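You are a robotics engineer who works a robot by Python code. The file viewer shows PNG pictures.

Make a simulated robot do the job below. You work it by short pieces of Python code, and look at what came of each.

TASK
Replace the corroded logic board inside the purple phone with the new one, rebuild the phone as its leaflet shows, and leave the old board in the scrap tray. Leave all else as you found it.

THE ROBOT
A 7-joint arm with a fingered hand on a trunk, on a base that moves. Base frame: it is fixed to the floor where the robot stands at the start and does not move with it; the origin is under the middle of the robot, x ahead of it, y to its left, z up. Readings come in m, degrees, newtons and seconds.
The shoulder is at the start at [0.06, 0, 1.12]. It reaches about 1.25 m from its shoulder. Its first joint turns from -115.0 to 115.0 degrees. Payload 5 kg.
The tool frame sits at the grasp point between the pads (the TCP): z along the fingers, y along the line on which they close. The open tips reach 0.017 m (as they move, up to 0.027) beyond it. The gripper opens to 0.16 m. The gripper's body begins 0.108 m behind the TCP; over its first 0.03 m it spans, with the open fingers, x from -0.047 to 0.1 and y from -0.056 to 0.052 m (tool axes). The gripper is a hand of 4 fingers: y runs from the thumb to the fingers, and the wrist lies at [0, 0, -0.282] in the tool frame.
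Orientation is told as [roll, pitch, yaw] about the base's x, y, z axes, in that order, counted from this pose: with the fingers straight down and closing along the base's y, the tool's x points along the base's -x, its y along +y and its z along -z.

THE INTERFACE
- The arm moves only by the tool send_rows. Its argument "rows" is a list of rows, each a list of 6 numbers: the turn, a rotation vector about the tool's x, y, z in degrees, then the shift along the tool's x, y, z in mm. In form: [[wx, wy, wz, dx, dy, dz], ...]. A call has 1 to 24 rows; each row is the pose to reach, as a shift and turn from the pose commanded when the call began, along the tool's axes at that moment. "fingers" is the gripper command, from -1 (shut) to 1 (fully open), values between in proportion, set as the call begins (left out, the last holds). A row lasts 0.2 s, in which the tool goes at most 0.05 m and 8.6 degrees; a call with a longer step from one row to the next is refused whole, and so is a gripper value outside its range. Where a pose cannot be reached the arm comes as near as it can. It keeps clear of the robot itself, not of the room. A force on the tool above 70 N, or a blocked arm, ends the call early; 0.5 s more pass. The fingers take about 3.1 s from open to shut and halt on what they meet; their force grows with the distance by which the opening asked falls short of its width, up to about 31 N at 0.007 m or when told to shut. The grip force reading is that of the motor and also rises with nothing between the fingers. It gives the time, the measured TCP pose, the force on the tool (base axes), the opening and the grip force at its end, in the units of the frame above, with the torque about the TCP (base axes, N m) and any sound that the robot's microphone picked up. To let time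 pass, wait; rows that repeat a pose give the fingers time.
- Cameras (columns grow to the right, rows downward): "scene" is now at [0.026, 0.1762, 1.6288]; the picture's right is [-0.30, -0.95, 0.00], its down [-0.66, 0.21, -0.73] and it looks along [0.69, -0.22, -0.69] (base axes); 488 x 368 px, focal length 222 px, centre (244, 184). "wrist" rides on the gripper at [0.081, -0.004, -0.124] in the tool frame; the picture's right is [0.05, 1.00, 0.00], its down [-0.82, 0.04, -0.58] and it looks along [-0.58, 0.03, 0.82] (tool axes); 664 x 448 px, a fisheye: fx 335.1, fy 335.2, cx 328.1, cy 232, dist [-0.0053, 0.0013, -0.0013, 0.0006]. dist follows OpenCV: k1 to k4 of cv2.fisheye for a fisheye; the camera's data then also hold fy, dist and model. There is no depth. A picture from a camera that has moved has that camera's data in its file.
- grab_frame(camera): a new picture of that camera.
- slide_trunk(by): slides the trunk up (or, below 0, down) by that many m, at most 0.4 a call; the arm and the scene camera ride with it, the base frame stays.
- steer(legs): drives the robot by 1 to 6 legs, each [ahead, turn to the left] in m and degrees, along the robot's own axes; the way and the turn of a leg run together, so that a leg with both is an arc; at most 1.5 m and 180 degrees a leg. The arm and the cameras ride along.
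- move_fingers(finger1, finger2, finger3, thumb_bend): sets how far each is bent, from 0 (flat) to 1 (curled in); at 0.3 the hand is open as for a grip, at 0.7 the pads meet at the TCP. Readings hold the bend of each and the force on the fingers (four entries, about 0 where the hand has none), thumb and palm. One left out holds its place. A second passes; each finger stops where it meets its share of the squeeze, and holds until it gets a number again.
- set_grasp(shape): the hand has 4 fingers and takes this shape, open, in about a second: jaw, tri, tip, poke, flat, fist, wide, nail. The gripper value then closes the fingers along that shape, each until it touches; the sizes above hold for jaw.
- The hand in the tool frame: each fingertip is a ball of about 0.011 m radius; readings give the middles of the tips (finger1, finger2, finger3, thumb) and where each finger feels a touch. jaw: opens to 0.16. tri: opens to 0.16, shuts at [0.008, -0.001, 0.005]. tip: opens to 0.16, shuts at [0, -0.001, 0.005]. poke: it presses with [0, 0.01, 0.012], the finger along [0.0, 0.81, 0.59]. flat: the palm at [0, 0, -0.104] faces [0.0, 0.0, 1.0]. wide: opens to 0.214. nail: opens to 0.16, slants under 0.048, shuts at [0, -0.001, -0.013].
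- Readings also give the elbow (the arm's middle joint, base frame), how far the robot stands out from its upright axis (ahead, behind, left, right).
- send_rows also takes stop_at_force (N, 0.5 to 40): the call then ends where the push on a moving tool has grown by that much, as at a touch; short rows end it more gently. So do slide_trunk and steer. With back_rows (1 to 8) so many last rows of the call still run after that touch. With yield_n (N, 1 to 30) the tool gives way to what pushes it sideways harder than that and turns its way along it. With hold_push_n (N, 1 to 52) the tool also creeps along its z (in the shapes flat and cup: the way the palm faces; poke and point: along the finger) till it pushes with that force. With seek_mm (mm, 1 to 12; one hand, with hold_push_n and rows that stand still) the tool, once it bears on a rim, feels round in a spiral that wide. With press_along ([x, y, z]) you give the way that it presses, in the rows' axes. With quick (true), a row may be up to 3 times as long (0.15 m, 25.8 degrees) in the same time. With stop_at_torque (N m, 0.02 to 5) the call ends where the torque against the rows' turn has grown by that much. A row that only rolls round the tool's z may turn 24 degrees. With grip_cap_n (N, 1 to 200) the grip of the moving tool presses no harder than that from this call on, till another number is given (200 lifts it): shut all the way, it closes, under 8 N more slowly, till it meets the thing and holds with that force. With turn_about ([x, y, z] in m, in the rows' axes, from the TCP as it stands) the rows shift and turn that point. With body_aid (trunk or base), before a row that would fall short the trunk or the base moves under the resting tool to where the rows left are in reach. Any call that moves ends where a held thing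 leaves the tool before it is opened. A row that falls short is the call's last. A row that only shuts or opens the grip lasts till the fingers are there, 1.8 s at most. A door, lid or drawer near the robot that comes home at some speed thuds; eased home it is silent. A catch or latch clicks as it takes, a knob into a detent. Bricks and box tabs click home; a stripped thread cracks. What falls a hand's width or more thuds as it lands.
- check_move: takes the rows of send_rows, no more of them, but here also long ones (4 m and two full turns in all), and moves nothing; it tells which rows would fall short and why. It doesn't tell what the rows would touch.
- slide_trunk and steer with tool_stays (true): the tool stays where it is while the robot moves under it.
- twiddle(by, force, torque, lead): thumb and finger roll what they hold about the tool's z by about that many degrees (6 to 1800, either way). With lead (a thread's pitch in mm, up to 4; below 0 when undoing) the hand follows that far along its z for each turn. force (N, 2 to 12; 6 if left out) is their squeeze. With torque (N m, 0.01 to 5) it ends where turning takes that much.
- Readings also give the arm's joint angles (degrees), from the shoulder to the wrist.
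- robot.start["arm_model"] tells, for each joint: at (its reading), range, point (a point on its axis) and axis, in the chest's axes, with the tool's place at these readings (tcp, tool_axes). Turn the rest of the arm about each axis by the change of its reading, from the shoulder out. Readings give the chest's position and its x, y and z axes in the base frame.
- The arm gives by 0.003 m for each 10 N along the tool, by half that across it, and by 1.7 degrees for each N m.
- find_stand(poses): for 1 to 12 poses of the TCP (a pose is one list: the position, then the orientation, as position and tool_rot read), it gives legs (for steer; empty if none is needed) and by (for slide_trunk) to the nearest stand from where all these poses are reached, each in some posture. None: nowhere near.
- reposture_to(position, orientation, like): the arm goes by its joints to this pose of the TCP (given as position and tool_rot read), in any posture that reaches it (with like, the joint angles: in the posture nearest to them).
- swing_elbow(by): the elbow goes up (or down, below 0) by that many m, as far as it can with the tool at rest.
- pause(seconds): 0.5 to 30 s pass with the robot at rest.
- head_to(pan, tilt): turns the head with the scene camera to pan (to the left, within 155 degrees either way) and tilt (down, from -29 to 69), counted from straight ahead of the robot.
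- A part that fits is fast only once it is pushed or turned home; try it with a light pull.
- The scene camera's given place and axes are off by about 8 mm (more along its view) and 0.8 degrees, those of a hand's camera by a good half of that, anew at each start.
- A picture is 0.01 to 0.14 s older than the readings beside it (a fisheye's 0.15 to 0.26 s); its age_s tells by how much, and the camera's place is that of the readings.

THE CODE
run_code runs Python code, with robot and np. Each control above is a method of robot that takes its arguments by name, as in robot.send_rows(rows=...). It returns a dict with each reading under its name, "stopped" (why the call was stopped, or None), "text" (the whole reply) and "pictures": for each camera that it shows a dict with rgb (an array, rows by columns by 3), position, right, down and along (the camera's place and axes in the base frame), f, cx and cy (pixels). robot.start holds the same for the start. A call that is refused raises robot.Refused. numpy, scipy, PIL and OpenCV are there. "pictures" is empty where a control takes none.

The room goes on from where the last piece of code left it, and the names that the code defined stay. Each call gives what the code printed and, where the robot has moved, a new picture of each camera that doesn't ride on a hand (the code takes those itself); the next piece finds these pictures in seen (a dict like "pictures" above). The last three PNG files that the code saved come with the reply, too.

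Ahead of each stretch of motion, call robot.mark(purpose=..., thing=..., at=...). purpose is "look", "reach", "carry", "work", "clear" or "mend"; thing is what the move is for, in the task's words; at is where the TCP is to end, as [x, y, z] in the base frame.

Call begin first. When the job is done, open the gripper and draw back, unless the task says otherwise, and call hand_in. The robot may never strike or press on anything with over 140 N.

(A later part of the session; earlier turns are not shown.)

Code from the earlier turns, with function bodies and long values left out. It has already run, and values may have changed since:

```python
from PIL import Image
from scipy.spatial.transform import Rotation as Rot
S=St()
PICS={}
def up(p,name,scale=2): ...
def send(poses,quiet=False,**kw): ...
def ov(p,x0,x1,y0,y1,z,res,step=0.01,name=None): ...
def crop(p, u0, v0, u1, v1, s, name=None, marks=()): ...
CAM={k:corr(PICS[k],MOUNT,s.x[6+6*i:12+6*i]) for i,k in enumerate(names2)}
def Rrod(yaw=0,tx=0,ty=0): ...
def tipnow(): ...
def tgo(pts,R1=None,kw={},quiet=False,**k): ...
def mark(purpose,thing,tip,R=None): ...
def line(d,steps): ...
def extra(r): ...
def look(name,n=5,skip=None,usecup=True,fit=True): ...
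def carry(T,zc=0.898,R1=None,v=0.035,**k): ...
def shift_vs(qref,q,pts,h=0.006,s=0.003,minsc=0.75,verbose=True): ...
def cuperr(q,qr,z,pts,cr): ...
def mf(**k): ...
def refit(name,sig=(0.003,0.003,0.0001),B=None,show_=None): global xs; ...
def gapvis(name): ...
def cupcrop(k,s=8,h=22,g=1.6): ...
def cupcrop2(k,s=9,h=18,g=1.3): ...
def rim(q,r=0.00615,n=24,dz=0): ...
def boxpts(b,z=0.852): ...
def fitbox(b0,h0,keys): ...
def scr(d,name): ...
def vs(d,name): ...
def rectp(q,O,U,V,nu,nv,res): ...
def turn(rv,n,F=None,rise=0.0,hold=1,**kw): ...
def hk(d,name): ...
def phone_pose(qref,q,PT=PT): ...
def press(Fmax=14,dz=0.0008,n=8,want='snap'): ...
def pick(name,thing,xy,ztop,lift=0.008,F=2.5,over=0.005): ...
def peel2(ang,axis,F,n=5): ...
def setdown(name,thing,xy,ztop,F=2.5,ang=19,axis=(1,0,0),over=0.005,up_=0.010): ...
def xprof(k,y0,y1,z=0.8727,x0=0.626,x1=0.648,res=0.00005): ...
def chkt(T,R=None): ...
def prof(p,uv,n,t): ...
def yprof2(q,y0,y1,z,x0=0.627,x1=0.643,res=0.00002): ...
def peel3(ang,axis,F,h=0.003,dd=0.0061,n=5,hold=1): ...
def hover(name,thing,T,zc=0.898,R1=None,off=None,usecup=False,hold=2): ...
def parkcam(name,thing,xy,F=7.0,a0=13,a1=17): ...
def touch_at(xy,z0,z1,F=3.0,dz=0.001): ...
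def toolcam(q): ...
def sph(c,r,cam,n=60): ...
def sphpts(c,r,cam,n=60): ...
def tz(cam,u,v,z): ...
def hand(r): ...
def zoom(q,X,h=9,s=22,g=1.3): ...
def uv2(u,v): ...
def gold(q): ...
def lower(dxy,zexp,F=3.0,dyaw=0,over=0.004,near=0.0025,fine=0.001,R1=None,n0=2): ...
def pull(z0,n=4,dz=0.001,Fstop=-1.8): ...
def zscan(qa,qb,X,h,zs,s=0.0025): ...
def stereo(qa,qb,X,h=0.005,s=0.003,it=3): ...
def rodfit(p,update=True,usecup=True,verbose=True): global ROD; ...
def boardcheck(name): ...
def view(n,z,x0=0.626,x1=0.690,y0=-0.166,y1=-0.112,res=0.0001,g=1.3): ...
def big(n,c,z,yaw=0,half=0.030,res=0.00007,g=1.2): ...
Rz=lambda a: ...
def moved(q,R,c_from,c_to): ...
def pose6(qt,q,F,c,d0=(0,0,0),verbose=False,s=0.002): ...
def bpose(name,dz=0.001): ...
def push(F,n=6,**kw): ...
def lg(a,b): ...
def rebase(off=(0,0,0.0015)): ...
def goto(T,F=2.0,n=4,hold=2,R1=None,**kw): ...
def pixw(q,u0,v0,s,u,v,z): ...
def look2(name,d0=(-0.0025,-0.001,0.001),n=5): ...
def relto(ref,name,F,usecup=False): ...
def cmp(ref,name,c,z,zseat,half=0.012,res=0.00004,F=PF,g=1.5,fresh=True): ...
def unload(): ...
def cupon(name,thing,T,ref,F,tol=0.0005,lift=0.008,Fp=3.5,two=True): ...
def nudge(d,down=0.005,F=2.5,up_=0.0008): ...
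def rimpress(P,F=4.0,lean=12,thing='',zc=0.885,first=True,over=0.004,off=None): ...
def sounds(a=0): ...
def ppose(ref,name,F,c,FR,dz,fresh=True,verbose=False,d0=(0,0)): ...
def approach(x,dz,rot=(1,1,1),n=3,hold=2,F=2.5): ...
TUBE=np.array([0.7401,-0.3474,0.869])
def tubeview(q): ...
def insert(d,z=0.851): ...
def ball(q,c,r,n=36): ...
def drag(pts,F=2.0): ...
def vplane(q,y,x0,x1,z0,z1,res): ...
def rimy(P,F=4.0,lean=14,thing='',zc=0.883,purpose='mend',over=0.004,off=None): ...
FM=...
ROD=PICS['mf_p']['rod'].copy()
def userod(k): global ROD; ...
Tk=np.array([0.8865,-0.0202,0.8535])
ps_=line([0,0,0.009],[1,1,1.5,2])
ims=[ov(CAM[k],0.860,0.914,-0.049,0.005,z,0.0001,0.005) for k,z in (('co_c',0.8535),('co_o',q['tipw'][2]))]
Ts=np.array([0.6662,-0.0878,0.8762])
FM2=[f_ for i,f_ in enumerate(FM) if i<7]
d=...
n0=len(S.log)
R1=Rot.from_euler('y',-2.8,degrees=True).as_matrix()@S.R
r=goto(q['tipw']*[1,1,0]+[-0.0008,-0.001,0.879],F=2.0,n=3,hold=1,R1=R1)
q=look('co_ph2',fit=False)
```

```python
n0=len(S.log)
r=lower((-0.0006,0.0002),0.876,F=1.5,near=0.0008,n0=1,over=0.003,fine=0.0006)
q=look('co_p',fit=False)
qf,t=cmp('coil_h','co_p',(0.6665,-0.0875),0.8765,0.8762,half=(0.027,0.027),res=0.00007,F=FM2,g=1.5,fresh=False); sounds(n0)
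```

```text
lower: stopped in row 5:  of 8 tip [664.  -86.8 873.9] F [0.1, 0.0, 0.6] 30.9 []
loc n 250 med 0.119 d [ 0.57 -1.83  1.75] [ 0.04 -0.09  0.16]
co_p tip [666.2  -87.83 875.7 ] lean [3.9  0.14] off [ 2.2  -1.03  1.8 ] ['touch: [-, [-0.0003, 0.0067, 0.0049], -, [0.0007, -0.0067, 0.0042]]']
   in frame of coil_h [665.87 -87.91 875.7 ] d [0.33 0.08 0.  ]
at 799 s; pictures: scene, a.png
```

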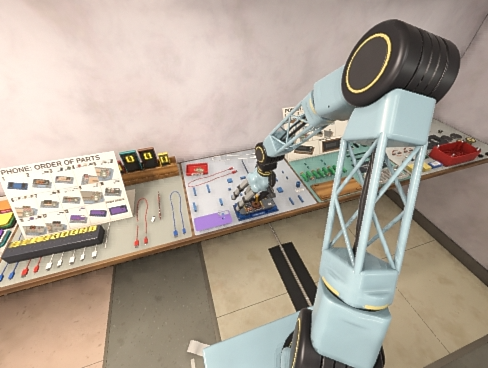

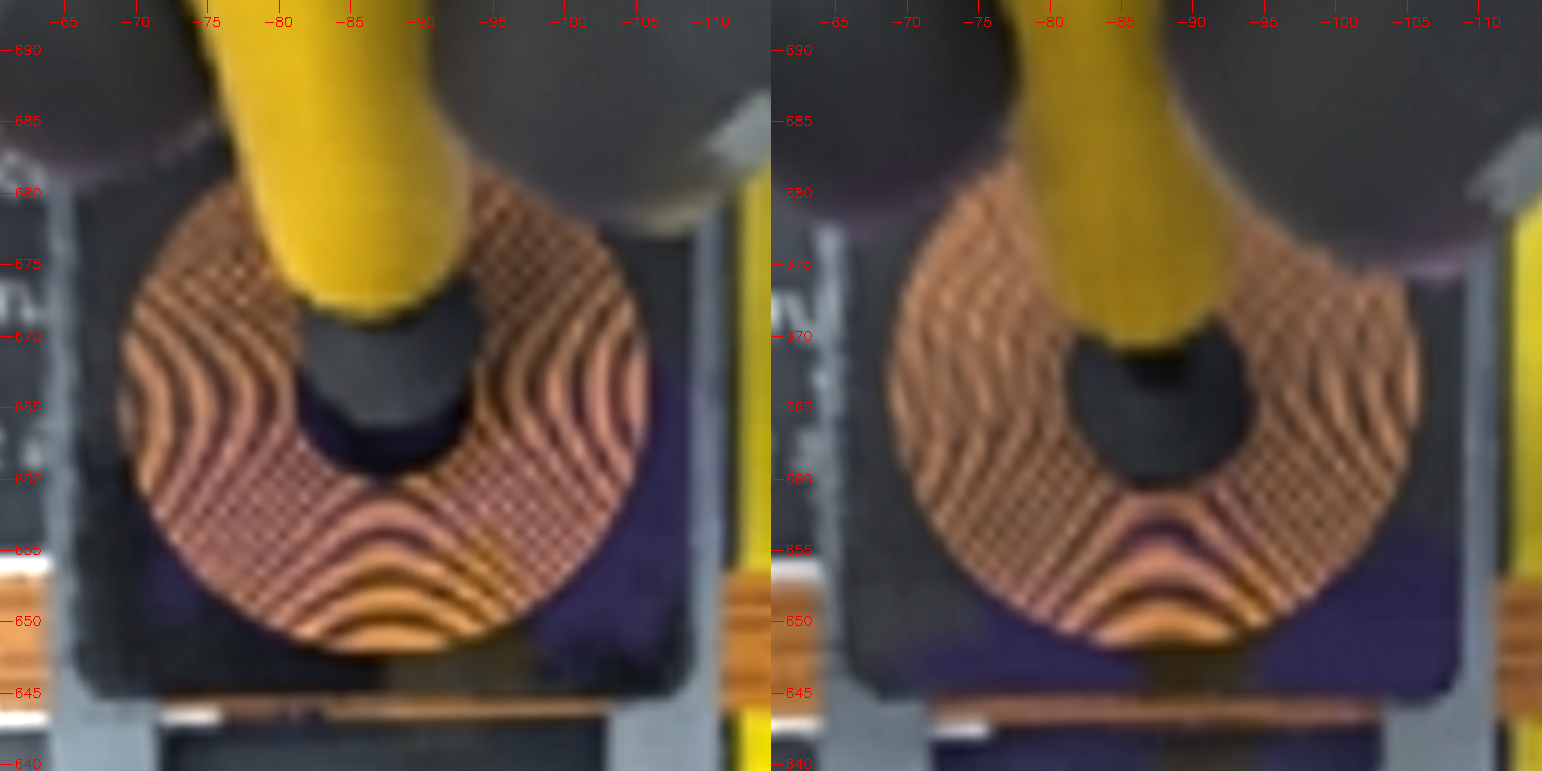

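```python
n0=len(S.log)
mark('work','charging coil',tipnow()+S.off,Rrod(0,0,-20))
r=peel2(18,(0,-1,0),3.5)
q=look('co_q',fit=False); up(q,'a.png',2); sounds(n0)
```

```text
peel: tip [664.8 -86.6 873.5] F [-1.6, -0.5, 5.3] Tq [0.02, -0.04, 0.04] grip 30.7 ['heard: snap']
loc n 148 med 0.126 d [ 2.95 -2.09  3.5 ] [0.1  0.59 0.22]
co_q tip [666.96 -87.78 877.17] lean [20.48  0.26] off [ 2.18 -1.15  3.71] ['touch: [-, [-0.0008, 0.006, 0.0036], -, [-0.0006, -0.0063, 0.0041]]']
488 800.1 ['heard: snap']
at 800 s; pictures: scene, a.png
```

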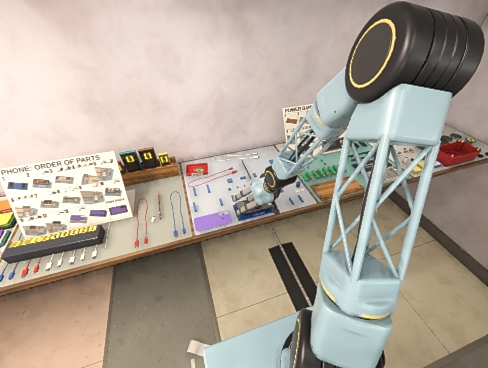

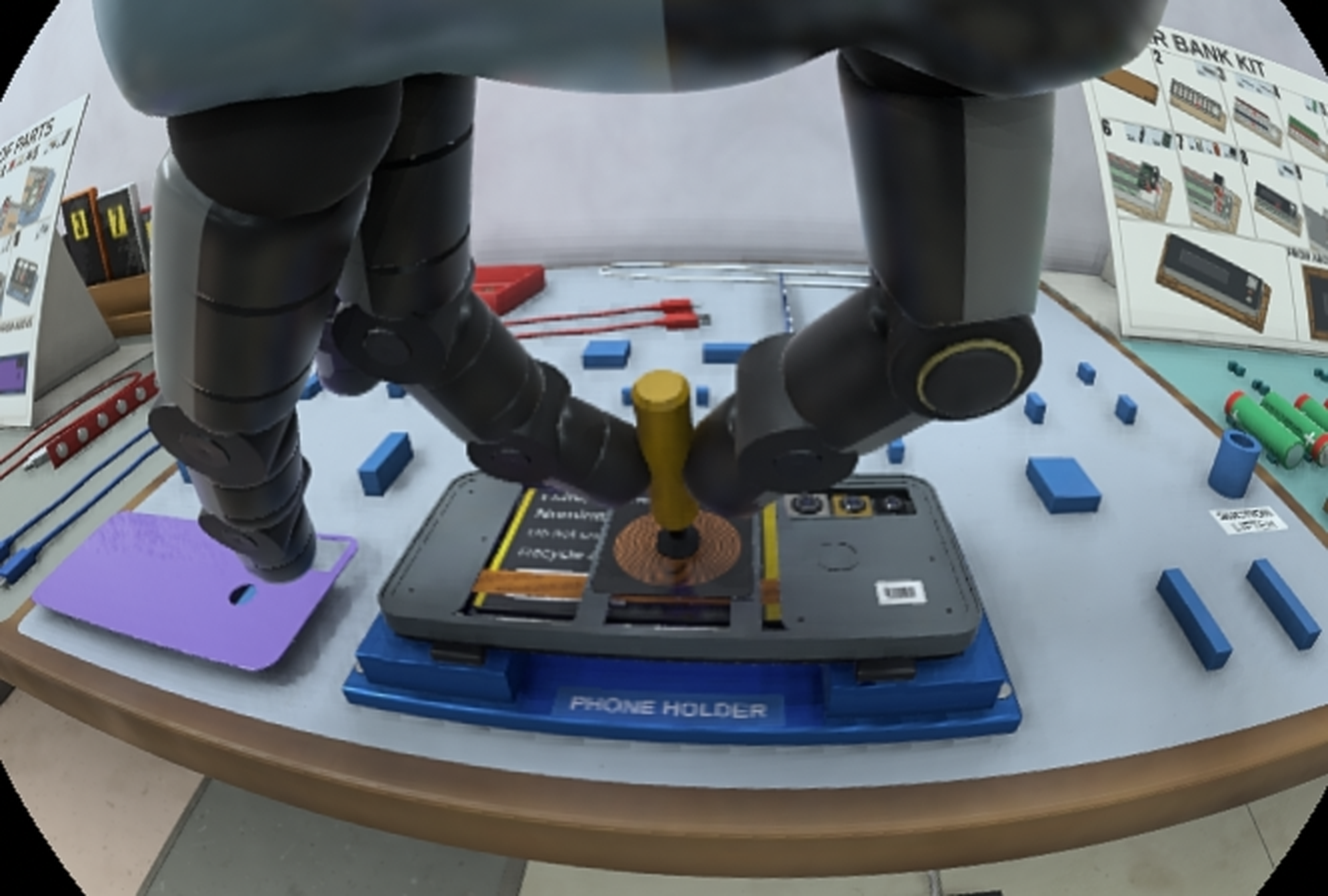

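```python
for i in list(range(18,58))+list(range(57,186)):
    l=S.log[i]; r_=l[2]
    print(i,r_['clock'],{k:v for k,v in l[1].items()},r_['position'],r_['tool_rot'],r_['force'],[e[:24] for e in extra(r_)])
```

```text
9103] [1.6, -0.5, -0.3] [-0.3, 0.1, 5.0] []
89 152.3 {} [0.6657, -0.1281, 0.9097] [1.6, -0.6, -0.3] [0.8, -1.4, 5.5] []
90 153.0 {} [0.6642, -0.1287, 0.9083] [1.5, -0.7, -0.3] [1.7, -1.4, 5.7] []
91 153.7 {} [0.6652, -0.1268, 0.9093] [1.5, -0.7, -0.3] [-0.4, -3.7, 4.1] []
92 154.4 {} [0.6644, -0.1259, 0.9096] [1.5, -0.7, -0.3] [0.5, -4.4, 5.7] []
93 155.7 {} [0.6657, -0.1299, 0.9102] [1.9, -0.8, -0.2] [-0.4, 1.7, 5.7] []
94 156.9 {} [0.6634, -0.1335, 0.9096] [6.7, -0.6, -0.1] [0.0, 1.5, 5.6] []
95 157.7 {} [0.6647, -0.1337, 0.9091] [6.7, -0.7, -0.1] [0.8, 1.0, 15.1] []
96 158.6 {} [0.6666, -0.1333, 0.9083] [6.7, -0.7, -0.3] [-0.7, 0.0, 21.4] ['heard: pop']
97 159.9 {} [0.6659, -0.1325, 0.9098] [6.7, -0.4, -0.2] [0.3, -1.1, -0.2] ['heard: snap']
98 160.6 {} [0.665, -0.1323, 0.9115] [6.7, -0.4, -0.2] [-0.6, 0.2, -0.3] []
99 161.3 {} [0.665, -0.1323, 0.9114] [6.7, -0.4, -0.2] [0.2, -0.8, 0.1] []
100 162.9 {} [0.6785, -0.094, 0.9109] [6.0, -1.1, -0.2] [-0.1, 0.0, 0.0] []
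101 164.7 {'stop_at_force': 1.5} [0.6771, -0.0948, 0.9074] [6.0, -1.1, -0.2] [-0.1, 0.2, 0.4] ['stopped in row 7: the fo']
102 165.9 {} [0.6763, -0.0992, 0.9071] [6.1, -1.3, -0.2] [0.2, 2.2, 1.1] []
103 166.6 {} [0.6765, -0.0992, 0.9067] [6.0, -1.3, -0.2] [-0.7, 2.9, 5.8] []
104 167.3 {} [0.6763, -0.0992, 0.9066] [6.0, -1.3, -0.2] [-1.1, 2.7, 7.1] []
105 168.2 {} [0.6758, -0.0994, 0.9075] [6.2, -1.2, -0.2] [0.4, 2.6, -0.8] []
106 168.9 {} [0.6759, -0.0993, 0.9071] [6.2, -1.2, -0.2] [0.1, 3.1, -0.4] []
107 169.7 {} [0.6776, -0.1008, 0.9099] [6.1, -1.2, -0.2] [0.4, -0.1, -0.3] []
108 171.6 {} [0.6651, -0.1308, 0.9126] [5.5, -1.1, -0.2] [0.5, 0.5, 0.2] []
109 172.3 {} [0.6658, -0.1336, 0.9125] [5.5, -1.1, -0.2] [-0.5, -0.5, 0.0] []
110 173.2 {} [0.6653, -0.1319, 0.9088] [5.5, -1.2, -0.2] [-0.1, 0.7, 5.0] []
111 173.9 {} [0.6665, -0.132, 0.9096] [5.4, -1.1, -0.2] [0.0, 0.0, 3.8] []
112 174.6 {} [0.6675, -0.1323, 0.9087] [5.5, -0.9, -0.2] [-1.7, 0.1, 4.1] []
113 175.3 {} [0.6693, -0.1328, 0.9088] [5.5, -0.9, -0.2] [-2.7, -1.3, 3.4] []
114 176.0 {} [0.6696, -0.1315, 0.91] [5.5, -0.8, -0.2] [-3.0, 0.5, 3.8] []
115 176.7 {} [0.6713, -0.1321, 0.9099] [5.5, -0.8, -0.2] [-3.5, 0.0, 2.3] []
116 177.3 {} [0.6686, -0.1328, 0.9108] [5.5, -0.9, -0.2] [-2.0, -0.3, 3.6] []
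117 178.9 {'hold_push_n': 2.5} [0.6813, -0.1329, 0.9079] [5.4, 20.6, -0.3] [0.6, 0.0, 5.1] []
118 179.9 {} [0.6832, -0.1327, 0.9138] [5.4, 20.6, -0.3] [-0.2, 0.2, -0.1] []
119 182.1 {} [0.8011, -0.0486, 0.8816] [22.2, -1.9, -1.0] [0.0, 0.4, -0.3] []
120 183.6 {'stop_at_force': 2.0} [0.8003, -0.0487, 0.8772] [22.3, -1.9, -1.1] [-1.0, -0.1, 1.4] ['stopped in row 5: the fo']
121 184.5 {} [0.8006, -0.0499, 0.8772] [22.4, -2.2, -1.1] [-0.4, 0.9, 9.5] []
122 185.5 {} [0.8015, -0.0503, 0.8743] [22.6, -2.3, -1.1] [-0.9, 0.5, 19.3] []
123 186.3 {} [0.8013, -0.0509, 0.874] [22.6, -2.3, -1.1] [-1.1, -1.1, 23.5] []
124 187.2 {} [0.8017, -0.05, 0.873] [22.7, -2.4, -1.1] [-0.8, -2.8, 28.9] []
125 188.1 {} [0.8014, -0.0492, 0.8667] [22.7, -2.4, -1.1] [-1.2, 0.2, 22.4] []
126 189.2 {} [0.8028, -0.0498, 0.8692] [22.4, -2.2, -1.1] [-2.4, 0.9, 8.1] []
127 190.7 {} [0.8, -0.0495, 0.8751] [22.3, -2.0, -0.9] [0.7, 0.6, -0.2] []
128 192.6 {} [0.7963, -0.0384, 0.8748] [4.7, -7.3, -0.5] [-0.3, -0.5, 0.4] []
129 193.7 {'stop_at_force': 1.5} [0.7976, -0.0379, 0.8719] [4.7, -7.3, -0.5] [-0.6, 0.2, 0.4] ['stopped in row 3: the fo']
130 194.5 {} [0.7973, -0.0396, 0.8693] [8.1, -11.4, -1.3] [0.2, -0.3, 2.4] []
131 196.4 {'fingers': -0.76} [0.7953, -0.0393, 0.8687] [8.1, -11.3, -1.2] [-0.4, -0.2, -0.1] []
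132 199.8 {} [0.7957, -0.0428, 0.8703] [8.1, -11.3, -1.2] [-0.5, 0.1, 0.5] []
133 201.3 {} [0.7969, -0.042, 0.8699] [8.1, -11.3, -1.2] [0.1, -0.1, 0.4] []
134 202.8 {} [0.7962, -0.0421, 0.8696] [8.1, -11.3, -1.2] [-0.4, 0.5, -0.1] []
135 206.3 {} [0.7964, -0.0425, 0.8776] [8.1, -11.3, -1.2] [-0.2, 0.5, 0.2] []
136 207.6 {} [0.7937, -0.0432, 0.8773] [8.1, -11.3, -1.2] [0.4, -1.1, -0.1] []
137 209.6 {} [0.7948, -0.0439, 0.8764] [8.1, -11.3, -1.2] [-0.3, 1.0, 0.3] []
138 210.9 {} [0.7944, -0.0431, 0.8759] [8.1, -11.3, -1.2] [-0.7, -0.5, -0.4] []
139 212.4 {} [0.7931, -0.0462, 0.8757] [8.1, -11.3, -1.2] [0.0, 0.0, 0.9] []
140 214.1 {} [0.7964, -0.0419, 0.8773] [8.1, -11.3, -1.2] [-0.1, 0.6, -0.3] []
141 215.6 {} [0.8003, -0.042, 0.8781] [8.1, -11.3, -1.2] [0.0, -0.1, -0.4] []
142 218.9 {} [0.7945, -0.0427, 0.8789] [8.1, -11.3, -1.2] [0.3, -0.5, 0.5] []
143 221.7 {'fingers': -0.74} [0.8071, -0.0371, 0.8772] [1.2, -11.2, -0.9] [-0.1, 0.3, -0.1] []
144 224.0 {'fingers': -1} [0.8071, -0.037, 0.8772] [1.2, -11.2, -0.9] [0.0, 0.2, -0.6] []
145 225.2 {} [0.8062, -0.037, 0.885] [1.2, -11.2, -0.9] [0.2, -0.4, -0.1] []
146 227.3 {} [0.8275, -0.1627, 0.8891] [4.6, -6.2, -0.2] [-1.1, 0.8, 7.7] []
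147 230.2 {} [0.8328, -0.1751, 0.8796] [39.2, -30.5, 30.2] [1.2, -0.5, 0.3] []
148 231.9 {'stop_at_force': 2.0} [0.83, -0.1812, 0.8795] [39.2, -30.5, 30.2] [-0.7, 2.3, 1.0] []
149 232.5 {} [0.8299, -0.1815, 0.8796] [39.3, -30.5, 30.1] [-0.6, 0.8, 0.0] []
150 233.2 {} [0.8289, -0.183, 0.8808] [39.3, -30.5, 30.1] [-0.6, 2.4, -1.2] []
151 233.9 {} [0.8286, -0.1831, 0.8809] [39.3, -30.5, 30.1] [0.6, 2.7, -2.1] []
152 234.6 {} [0.8285, -0.1831, 0.881] [39.3, -30.5, 30.1] [-0.7, 2.1, -1.7] []
153 235.3 {} [0.8298, -0.1837, 0.8815] [39.3, -30.5, 30.1] [0.1, 4.9, -3.4] []
154 236.0 {} [0.8298, -0.1838, 0.8814] [39.4, -30.5, 30.1] [-1.1, 4.8, -4.0] []
155 236.8 {} [0.8311, -0.1849, 0.8822] [39.3, -30.6, 30.1] [1.0, 2.7, 0.1] []
156 237.5 {} [0.8304, -0.1855, 0.8833] [39.3, -30.6, 30.1] [0.2, 3.0, -1.6] []
157 238.2 {} [0.8303, -0.1854, 0.8822] [39.2, -30.6, 30.1] [0.5, 3.6, -0.8] []
158 238.9 {} [0.8303, -0.1854, 0.8823] [39.3, -30.6, 30.0] [-0.2, 4.1, -0.5] []
159 239.6 {} [0.8299, -0.1858, 0.8827] [39.3, -30.6, 30.0] [-0.2, 4.9, -1.0] []
160 240.4 {} [0.8293, -0.1906, 0.8834] [39.0, -30.5, 30.1] [-0.2, 0.1, -0.3] []
161 243.7 {} [0.8466, -0.1219, 0.8863] [3.1, 19.4, -0.2] [0.1, -0.4, 0.3] []
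162 245.0 {'stop_at_force': 2.0} [0.8466, -0.1215, 0.8841] [3.1, 19.4, -0.2] [1.0, 0.4, 0.4] ['stopped in row 4: the fo']
163 245.8 {} [0.8457, -0.1222, 0.8841] [3.1, 19.4, -0.2] [1.7, 1.3, 0.9] []
164 246.7 {} [0.8456, -0.1218, 0.8838] [3.1, 19.3, -0.2] [2.5, -0.7, 5.6] []
165 247.6 {} [0.845, -0.1225, 0.8843] [3.1, 19.3, -0.2] [2.8, -0.1, 4.3] []
166 248.7 {} [0.8468, -0.1227, 0.8895] [3.1, 19.5, -0.3] [1.1, 0.3, -0.6] []
167 250.5 {} [0.8296, -0.1239, 0.888] [4.5, -6.5, -0.1] [-0.5, -0.2, 0.1] []
168 252.3 {'stop_at_force': 2.5} [0.8301, -0.1246, 0.887] [4.5, -6.4, -0.1] [0.0, -0.9, 0.9] ['stopped in row 7: the fo']
169 254.4 {'hold_push_n': 3.0} [0.8316, -0.1238, 0.8865] [4.9, -6.8, -48.3] [0.1, 0.0, 2.2] []
170 255.2 {} [0.8309, -0.1232, 0.8894] [4.8, -6.8, -48.2] [-1.1, -0.1, 0.4] []
171 257.1 {} [0.8308, -0.1466, 0.8858] [33.8, 24.0, -43.5] [-0.3, 0.2, -0.3] []
172 259.1 {'stop_at_force': 3.0} [0.8305, -0.1468, 0.8814] [33.9, 24.1, -43.5] [0.4, -0.2, 2.2] ['stopped in row 7: the fo']
173 259.7 {} [0.8306, -0.1471, 0.881] [33.9, 24.1, -43.5] [0.7, 0.0, 2.4] []
174 260.6 {} [0.832, -0.1461, 0.8853] [33.8, 24.1, -43.5] [0.0, -0.8, -0.1] []
175 263.1 {} [0.7239, -0.0873, 0.8988] [-1.7, -0.2, -47.9] [-0.1, 0.0, 0.7] []
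176 264.6 {} [0.7178, -0.0875, 0.8959] [-1.6, -0.2, -47.9] [0.9, 1.2, -0.5] []
177 265.5 {} [0.7158, -0.0871, 0.896] [-1.4, -0.4, -48.0] [2.0, 0.0, -0.7] []
178 266.1 {} [0.7161, -0.0872, 0.8963] [-1.5, -0.3, -48.0] [1.6, 0.8, -2.1] []
179 266.8 {} [0.7163, -0.088, 0.8978] [-1.5, -0.3, -48.0] [0.5, 0.1, -3.7] []
180 267.5 {} [0.7164, -0.0879, 0.8983] [-1.5, -0.3, -48.0] [-0.5, 0.1, -3.5] []
181 268.2 {} [0.7159, -0.0873, 0.8986] [-1.5, -0.3, -48.0] [0.5, 0.3, -6.1] []
182 268.9 {} [0.7159, -0.088, 0.9026] [-1.4, -0.3, -48.0] [1.3, -0.2, -1.0] ['heard: pop']
183 269.6 {} [0.7149, -0.0871, 0.8992] [-1.4, -0.4, -48.0] [1.6, -0.2, 0.8] []
184 270.9 {} [0.7246, -0.0871, 0.9051] [-1.4, -0.3, -48.0] [0.3, -0.2, -0.2] []
185 273.4 {} [0.6698, -0.1075, 0.9149] [5.7, -5.6, -0.7] [-0.1, -0.7, -0.3] []
at 800 s; pictures: none, as the robot has not moved
```

```python
for i in range(360,389):
    l=S.log[i]; r_=l[2]
    print(i,r_['clock'],{k:v for k,v in l[1].items()},r_['position'],r_['tool_rot'],r_['force'],r_['width'],r_['finger_force'],r_['fingertips'][0],[e[:18] for e in extra(r_)])
ims=[ov(CAM[k],0.695,0.745,-0.112,-0.062,0.8518,0.00008,0.005) for k in ('bk_h','bk_c','fx_h')]
Image.fromarray(np.clip(np.hstack(ims)*1.2,0,255).astype(np.uint8)).save('b.png')
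print([np.round(CAM[k]['position'],3) for k in ('bk_h','bk_c','fx_h')])
```

```text
360 562.2 {'fingers': -0.93} [0.6557, -0.2121, 0.8514] [8.4, 0.2, -74.3] [-0.1, 0.7, 0.0] 0.0061 0.1 [0.0292, 0.1227, -0.0138] []
361 563.6 {'stop_at_force': 1.5} [0.6579, -0.211, 0.8427] [8.4, 0.2, -74.3] [0.1, 0.2, 0.5] 0.006 0.2 [0.0303, 0.1226, -0.0129] []
362 564.2 {} [0.6566, -0.2101, 0.8429] [8.4, 0.2, -74.3] [0.2, -0.2, -0.1] 0.006 0.0 [0.0303, 0.1226, -0.0129] []
363 566.1 {'fingers': -1, 'grip_cap_n': 6} [0.6567, -0.21, 0.8427] [8.4, 0.2, -74.3] [0.5, 0.5, 0.0] 0.0 6.0 [0.0294, 0.0995, 0.003] []
364 567.5 {} [0.6573, -0.2116, 0.8513] [8.4, 0.2, -74.3] [0.0, -0.8, -0.1] 0.0 6.1 [0.03, 0.0942, 0.0035] []
365 570.5 {'fingers': -0.93} [0.6566, -0.2097, 0.8935] [-0.1, 0.1, 96.2] [0.3, -0.1, -0.5] 0.0049 0.1 [0.0301, 0.1239, -0.0158] []
366 571.7 {} [0.6525, -0.2096, 0.8502] [0.0, 0.1, 105.7] [-0.4, 1.4, 0.6] 0.0049 0.0 [0.0301, 0.1239, -0.0158] []
367 573.7 {'stop_at_force': 1.5} [0.657, -0.2115, 0.8377] [0.0, 0.1, 105.7] [0.3, 0.5, 0.8] 0.0054 0.1 [0.0301, 0.1239, -0.0158] ['stopped in row 6: ']
368 575.4 {'fingers': -1, 'grip_cap_n': 6} [0.6561, -0.2107, 0.8404] [0.0, 0.1, 105.7] [1.1, -0.1, 0.9] 0.0001 5.9 [0.0303, 0.1022, 0.0016] []
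369 576.7 {} [0.656, -0.2117, 0.8506] [0.0, 0.1, 105.7] [-0.7, -0.1, -0.2] 0.0001 5.7 [0.0295, 0.0939, 0.004] []
370 578.4 {} [0.671, -0.1585, 0.8737] [0.2, 0.1, 90.2] [-1.1, -0.7, -0.2] 0.0001 6.1 [0.0295, 0.0939, 0.004] []
371 580.4 {'stop_at_force': 1.2} [0.672, -0.1592, 0.8665] [0.2, 0.1, 90.2] [-0.3, 0.7, 1.2] 0.0001 5.6 [0.0295, 0.0939, 0.004] ['stopped in row 7: ']
372 582.0 {'stop_at_force': 2.0} [0.6724, -0.1587, 0.8663] [0.2, 0.1, 90.2] [-0.8, -0.1, 1.1] 0.0001 6.1 [0.0295, 0.0939, 0.004] ['stopped in row 6: ']
373 583.6 {'fingers': -0.93} [0.6729, -0.1582, 0.8673] [0.2, 0.1, 90.2] [-0.4, -0.7, 0.2] 0.0054 0.1 [0.0295, 0.0979, 0.0029] []
374 584.7 {} [0.6715, -0.1582, 0.8731] [0.2, 0.1, 90.2] [-0.1, -0.1, 0.2] 0.0065 0.0 [0.0298, 0.1233, -0.0134] []
375 587.7 {} [0.6705, -0.1701, 0.8752] [2.3, 0.0, -0.1] [-0.1, -0.1, -0.7] 0.0065 0.1 [0.0296, 0.1243, -0.0137] []
376 589.6 {'stop_at_force': 3.5} [0.6694, -0.1692, 0.8663] [2.3, 0.0, 0.0] [-0.7, 0.0, 2.0] 0.0066 0.0 [0.0296, 0.1243, -0.0137] ['heard: snap']
377 593.5 {} [0.7478, -0.2486, 0.8595] [2.4, 0.1, -94.1] [0.3, 0.4, 0.3] 0.0054 0.1 [0.0296, 0.1243, -0.0137] []
378 594.9 {'stop_at_force': 1.2} [0.7474, -0.2476, 0.8501] [2.4, 0.1, -94.1] [-0.2, -0.2, 0.6] 0.0054 0.0 [0.0296, 0.1243, -0.0137] []
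379 596.9 {'fingers': -1, 'grip_cap_n': 6} [0.7477, -0.2471, 0.8515] [2.4, 0.1, -94.1] [0.2, 0.0, -0.1] 0.0023 5.8 [0.0303, 0.0991, 0.0034] []
380 598.3 {} [0.7479, -0.248, 0.8609] [2.4, 0.0, -94.1] [-0.4, -0.8, 0.8] 0.0023 5.7 [0.0292, 0.098, 0.004] []
381 600.1 {} [0.6933, -0.1544, 0.8747] [2.1, 0.0, -88.6] [0.1, 0.2, -0.3] 0.0023 6.3 [0.0292, 0.098, 0.004] []
382 602.0 {'stop_at_force': 1.5} [0.6941, -0.1536, 0.8694] [2.1, 0.0, -88.6] [-0.5, -0.2, 1.0] 0.0022 6.5 [0.0292, 0.098, 0.004] ['stopped in row 7: ']
383 603.5 {'fingers': -0.93} [0.694, -0.1531, 0.874] [2.1, 0.0, -88.6] [0.4, 0.2, 0.7] 0.0052 0.0 [0.0296, 0.119, -0.0104] []
384 606.3 {'stop_at_force': 3.5} [0.7065, -0.1538, 0.868] [2.1, 0.0, -88.6] [-0.8, -0.2, 1.6] 0.0061 0.1 [0.0299, 0.1253, -0.0152] ['heard: snap', 'stopped in row 11:']
385 608.5 {'fingers': -0.6, 'grip_cap_n': 200} [0.7367, -0.2721, 0.9462] [5.7, -5.3, -34.7] [0.3, 0.0, -0.6] 0.0297 0.0 [0.0299, 0.1253, -0.0152] []
386 612.1 {'fingers': -0.68} [0.7428, -0.349, 0.8907] [5.7, -5.2, 0.1] [-0.5, -0.8, 0.1] 0.03 0.1 [0.0299, 0.1253, -0.0152] []
387 613.2 {'fingers': -0.76} [0.7416, -0.3494, 0.8827] [5.7, -5.2, 0.1] [-0.1, -0.4, 0.4] 0.0195 0.0 [0.0299, 0.1253, -0.0152] []
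388 615.2 {'fingers': -1, 'grip_cap_n': 200} [0.7417, -0.3498, 0.8824] [5.7, -5.2, 0.1] [-0.2, -0.9, 1.6] 0.0094 31.2 [0.0305, 0.0998, 0.0029] []
[array([ 0.694, -0.09 ,  1.018]), array([ 0.696, -0.086,  1.01 ]), array([ 0.71 , -0.31 ,  1.023])]
at 800 s; pictures: b.png
```

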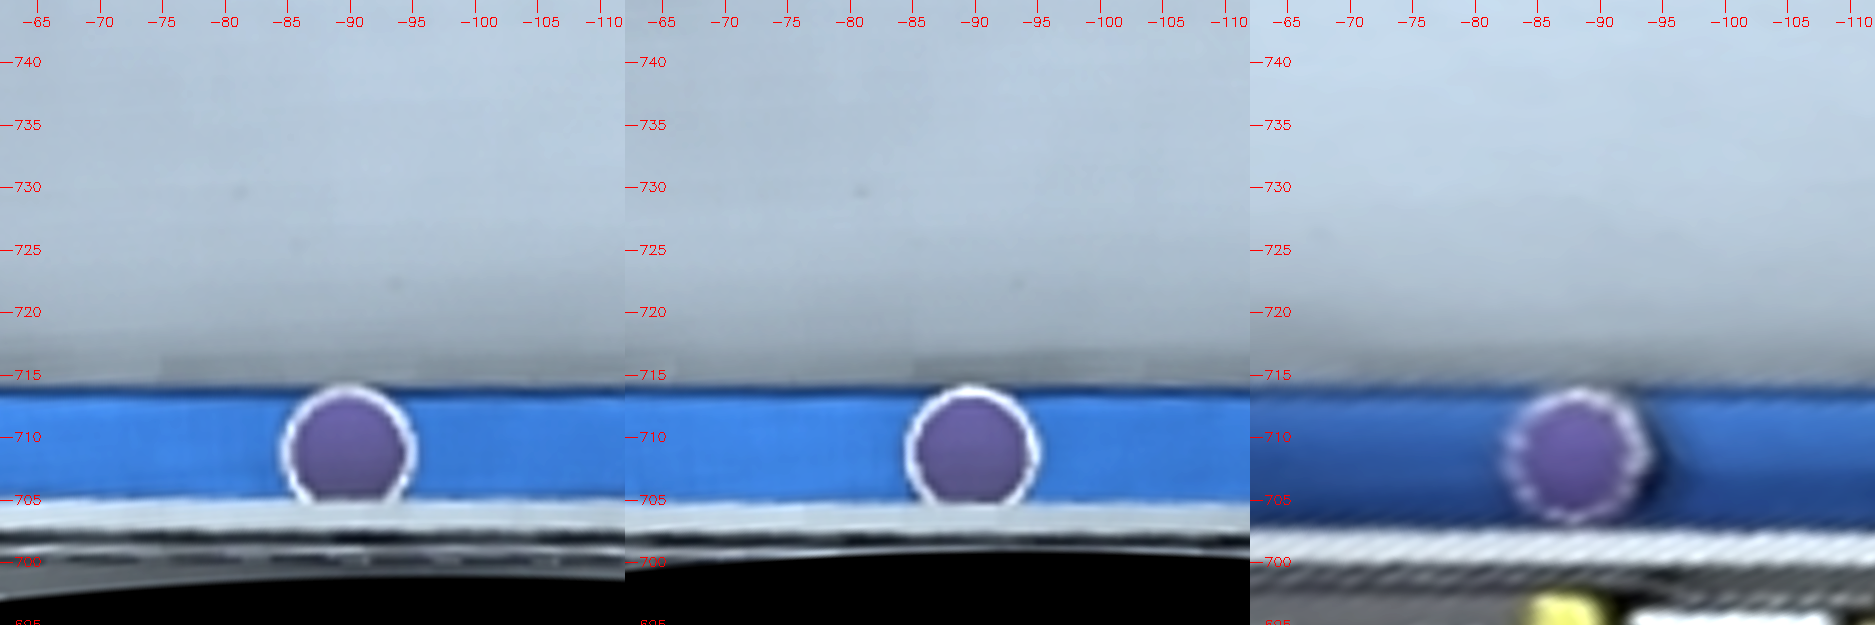

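```python
n0=len(S.log)
unload()
R1=Rrod(0,0,-2.0); Td=np.array([0.7140,-0.0898,0.8532])
mark('reach','fingerprint sensor disc',Td,R1)
S.off=np.array([0.0,-0.0015,0.0018])
r=carry(Td+[0.002,0,0.008],0.888,R1,hold=2,v=0.02); print(r['force'],r['stopped'],extra(r))
q=look('sd_h',fit=False); up(q,'a.png',2)
x_=rodfit(PICS['sd_h'],update=False,usecup=False); print(np.round(S.tip*1000,2))
print(np.round(q['position'],3)); sounds(n0)
```

```text
[0.7, 0.1, -0.9] None []
loc n 175 med 0.181 d [ 0.09 -3.59  0.96] [ 0.13 -0.15  0.29]
sd_h tip [716.85 -89.46 862.44] lean [2.17 0.27] off [ 0.85 -1.16  3.04] ['touch: [-, [0.0003, 0.0059, 0.0047], -, [0.0, -0.0068, 0.0046]]']
rod tip [ 5.12 -1.66 39.76] pitch 6.62 roll -4.46 med 0.10 pinch x 1.10
[ 4.71 -1.42 39.89]
[ 0.609 -0.106  1.022]
at 802 s; pictures: scene, a.png
```

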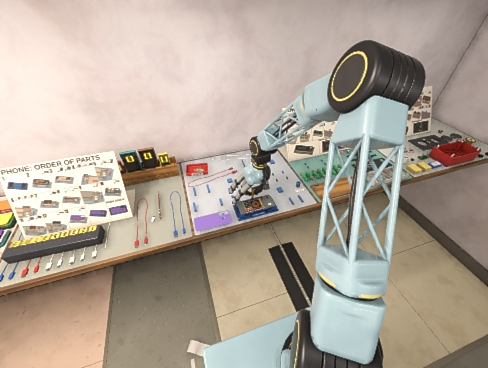

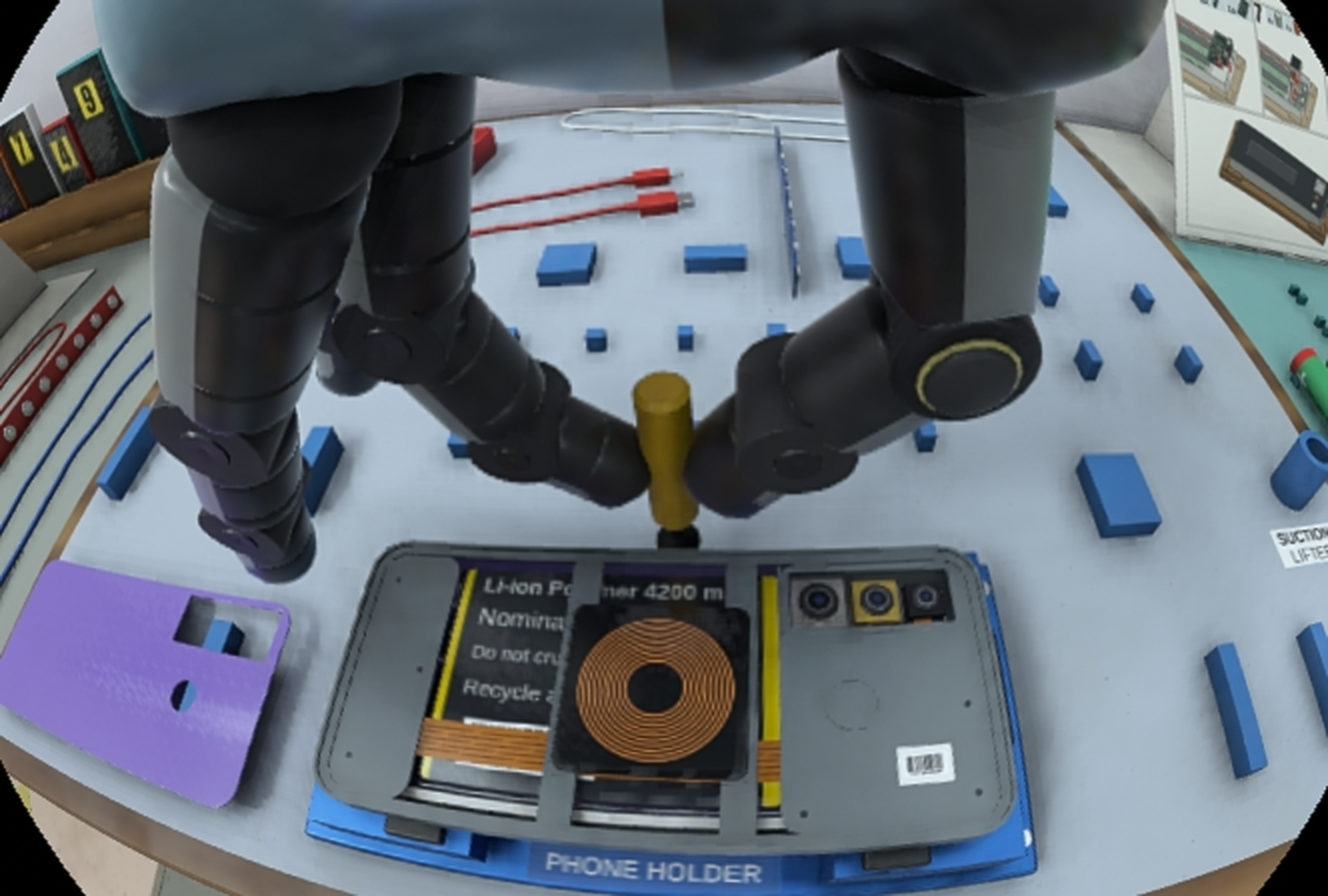

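```python
n0=len(S.log)
userod('sd_h'); q=look('sd_h',fit=False)
d=np.array([0.7139,-0.0898,0])-q['tipw']
r=lower(d[:2],0.853,F=1.5,near=0.001,n0=3,over=0.004,fine=0.0007)
q=look('sd_c',fit=False); x_=rodfit(PICS['sd_c'],update=False,usecup=False); hand(r); crop(q,220,200,460,330,5,'a.png'); sounds(n0)
```

```text
loc n 177 med 0.177 d [ 0.19 -3.5   0.99] [ 0.13 -0.13  0.27]
sd_h tip [716.49 -89.68 862.49] lean [1.46 0.12] off [ 0.91 -1.13  3.04] ['touch: [-, [0.0003, 0.0059, 0.0047], -, [0.0, -0.0068, 0.0046]]']
lower: stopped in row 8:  of 11 tip [713.  -88.7 850.8] F [1.0, -1.5, 0.4] 31.2 []
loc n 178 med 0.158 d [-0.69 -1.69  0.99] [ 0.08 -0.38  0.23]
sd_c tip [714.54 -89.82 852.66] lean [1.62 0.04] off [ 1.55 -1.15  1.86] ['touch: [-, [0.0002, 0.0061, 0.0054], -, [-0.0003, -0.0068, 0.005]]']
rod tip [ 8.02 -2.58 40.17] pitch 11.26 roll -5.58 med 0.12 pinch x 1.10
pos [0.7143, -0.0895, 0.8909] F [1.0, -1.5, 0.4] w 0.0106 grip 31.2 ff [0.1, 27.6, 0.0, 0.0, 27.8, 0.0] tips [-0.0005, 0.0135, 0.0059] [0.0004, -0.0155, 0.0031] ['touch: [-, [0.0002, 0.0061, 0.0054], -, [-0.0003, -0.0068, 0.005]]'] stopped in row 8: the force on the tool changed by as much as was asked; the commanded pose now lies on the row's line, as far along as the tool got
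at 804 s; pictures: scene, a.png
```

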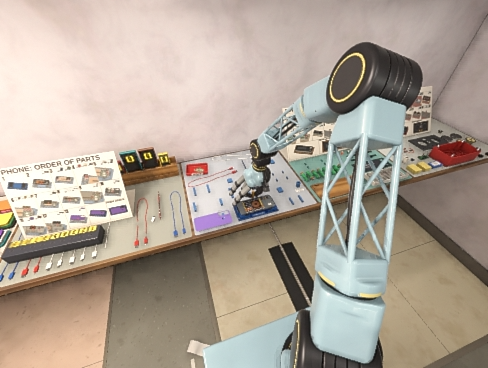

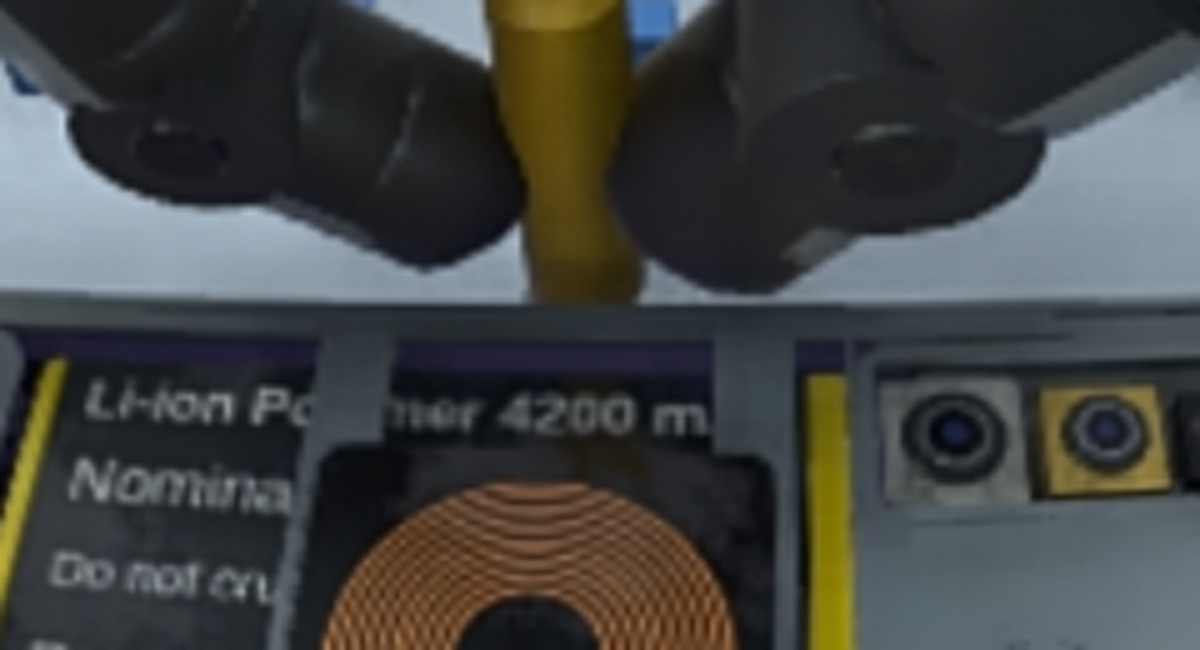

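```python
n0=len(S.log)
mark('work','fingerprint sensor disc',q['tipw']+[0.003,0,0])
r=drag([(0,0),(0.0008,0),(0.0016,0),(0.0024,0),(0.0031,0),(0.0031,0)],F=2.0)
q=look('sd_d',fit=False); print(S.last['force'],extra(r))
ims=[crop(CAM[k],290,180,390,275,7) for k in ('sd_c','sd_d')]
Image.fromarray(np.clip(np.hstack(ims)*1.6,0,255).astype(np.uint8)).save('a.png'); sounds(n0)
```

```text
pos [0.7166, -0.0901, 0.8918] F [0.8, -0.5, 3.5] w 0.0106 grip 31.2 ff [0.0, 28.1, 0.1, 0.1, 27.9, 0.1] tips [-0.0005, 0.0135, 0.0059] [0.0004, -0.0155, 0.0031] ['touch: [-, [0.0001, 0.0057, 0.0046], -, [0.0001, -0.0071, 0.004]]'] None
loc n 184 med 0.169 d [-0.8  -2.75  0.2 ] [ 0.03 -0.22  0.27]
sd_d tip [716.62 -90.33 852.52] lean [1.66 0.06] off [ 0.53 -1.66  0.82] ['touch: [-, [0.0001, 0.0057, 0.0046], -, [0.0001, -0.0071, 0.004]]']
[0.8, -0.5, 3.5] []
at 805 s; pictures: scene, a.png
```

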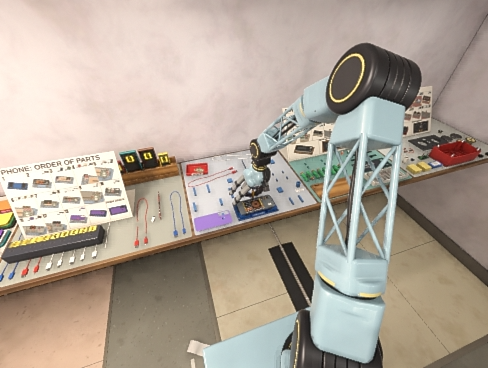

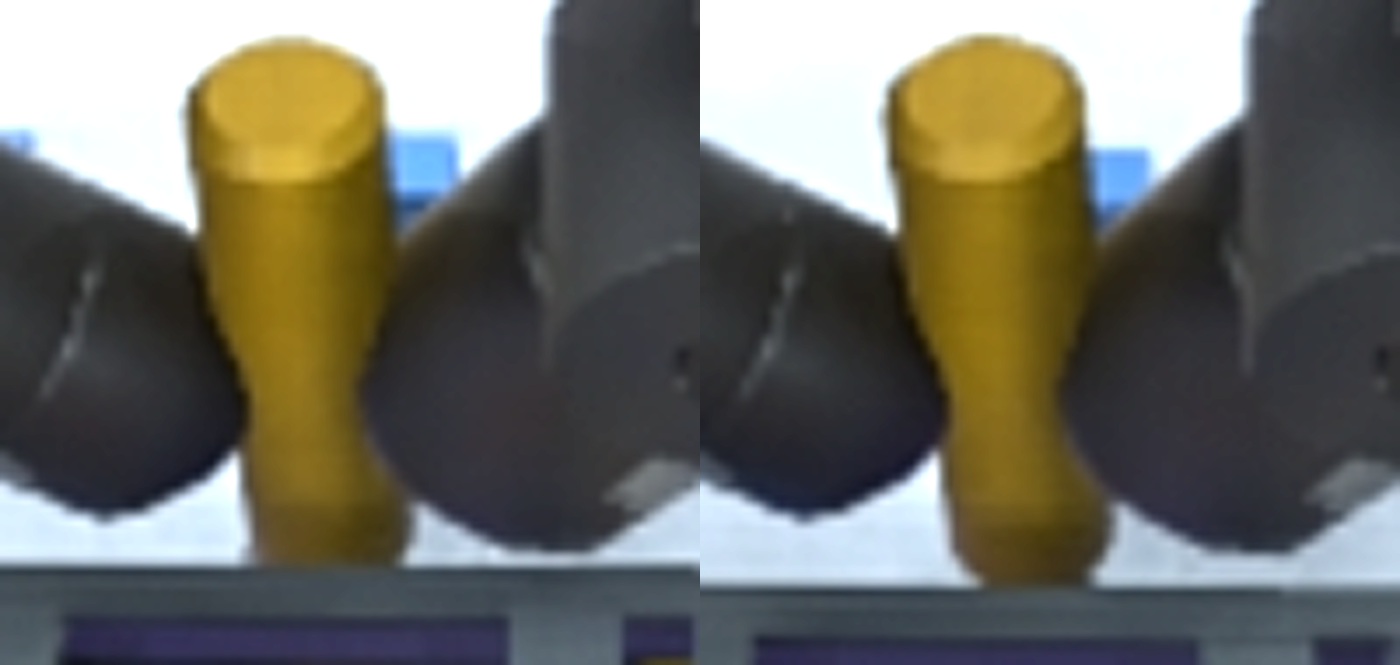

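```python
n0=len(S.log)
unload()
r=drag([(0.0005,0),(0.001,0),(0.001,0)],F=1.5)
q=look('sd_d2',fit=False); print(S.last['force'],extra(r))
unload()
print(TUBE)
mark('carry','suction lifter',TUBE,Rrod(0,0,0))
t0=tipnow()
r=tgo([t0+[0,0,0.004],t0+[0.004,0,0.03],[0.785,-0.16,0.895]],Rrod(0,0,0),v=0.03,rad=0.015,quiet=True,hold=1,vstart=0.003,Rspan=(0.3,1)); print(r['force'],extra(r))
q=look('sd_o'); up(q,'a.png',2)
ims=[ov(CAM[k],0.695,0.735,-0.110,-0.070,0.853,0.00007,0.005) for k in ('bk_h','sd_o')]
Image.fromarray(np.clip(np.hstack(ims)*1.2,0,255).astype(np.uint8)).save('b.png'); sounds(n0)
```

```text
pos [0.7186, -0.0899, 0.8907] F [0.7, -0.2, 2.8] w 0.0107 grip 31.1 ff [0.0, 27.9, 0.1, 0.1, 27.8, 0.1] tips [-0.0005, 0.0135, 0.0059] [0.0004, -0.0155, 0.0031] ['touch: [-, [0.0002, 0.0061, 0.0036], -, [-0.0002, -0.007, 0.0042]]'] None
loc n 183 med 0.157 d [ 0.21 -2.03  1.05] [-0.06 -0.31  0.33]
sd_d2 tip [718.44 -90.29 852.17] lean [ 1.66 -0.02] off [ 1.35 -1.61  1.57] ['touch: [-, [0.0002, 0.0061, 0.0036], -, [-0.0002, -0.007, 0.0042]]']
[0.7, -0.2, 2.8] []
[ 0.7401 -0.3474  0.869 ]
[0.2, -0.4, 0.3] []
rod tip [ 5.14 -1.54 39.39] pitch 6.72 roll -4.53 med 0.19 pinch x 1.11
loc n 251 med 0.144 d [ 0.52 -0.16 -0.08] [0.04 0.   0.1 ]
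sd_o tip [ 784.38 -159.45  896.08] lean [0.14 0.37] off [-0.55  0.45  0.7 ] ['touch: [-, [-0.0003, 0.0062, 0.0053], -, [0.0, -0.0073, 0.0046]]']
at 809 s; pictures: scene, a.png, b.png
```

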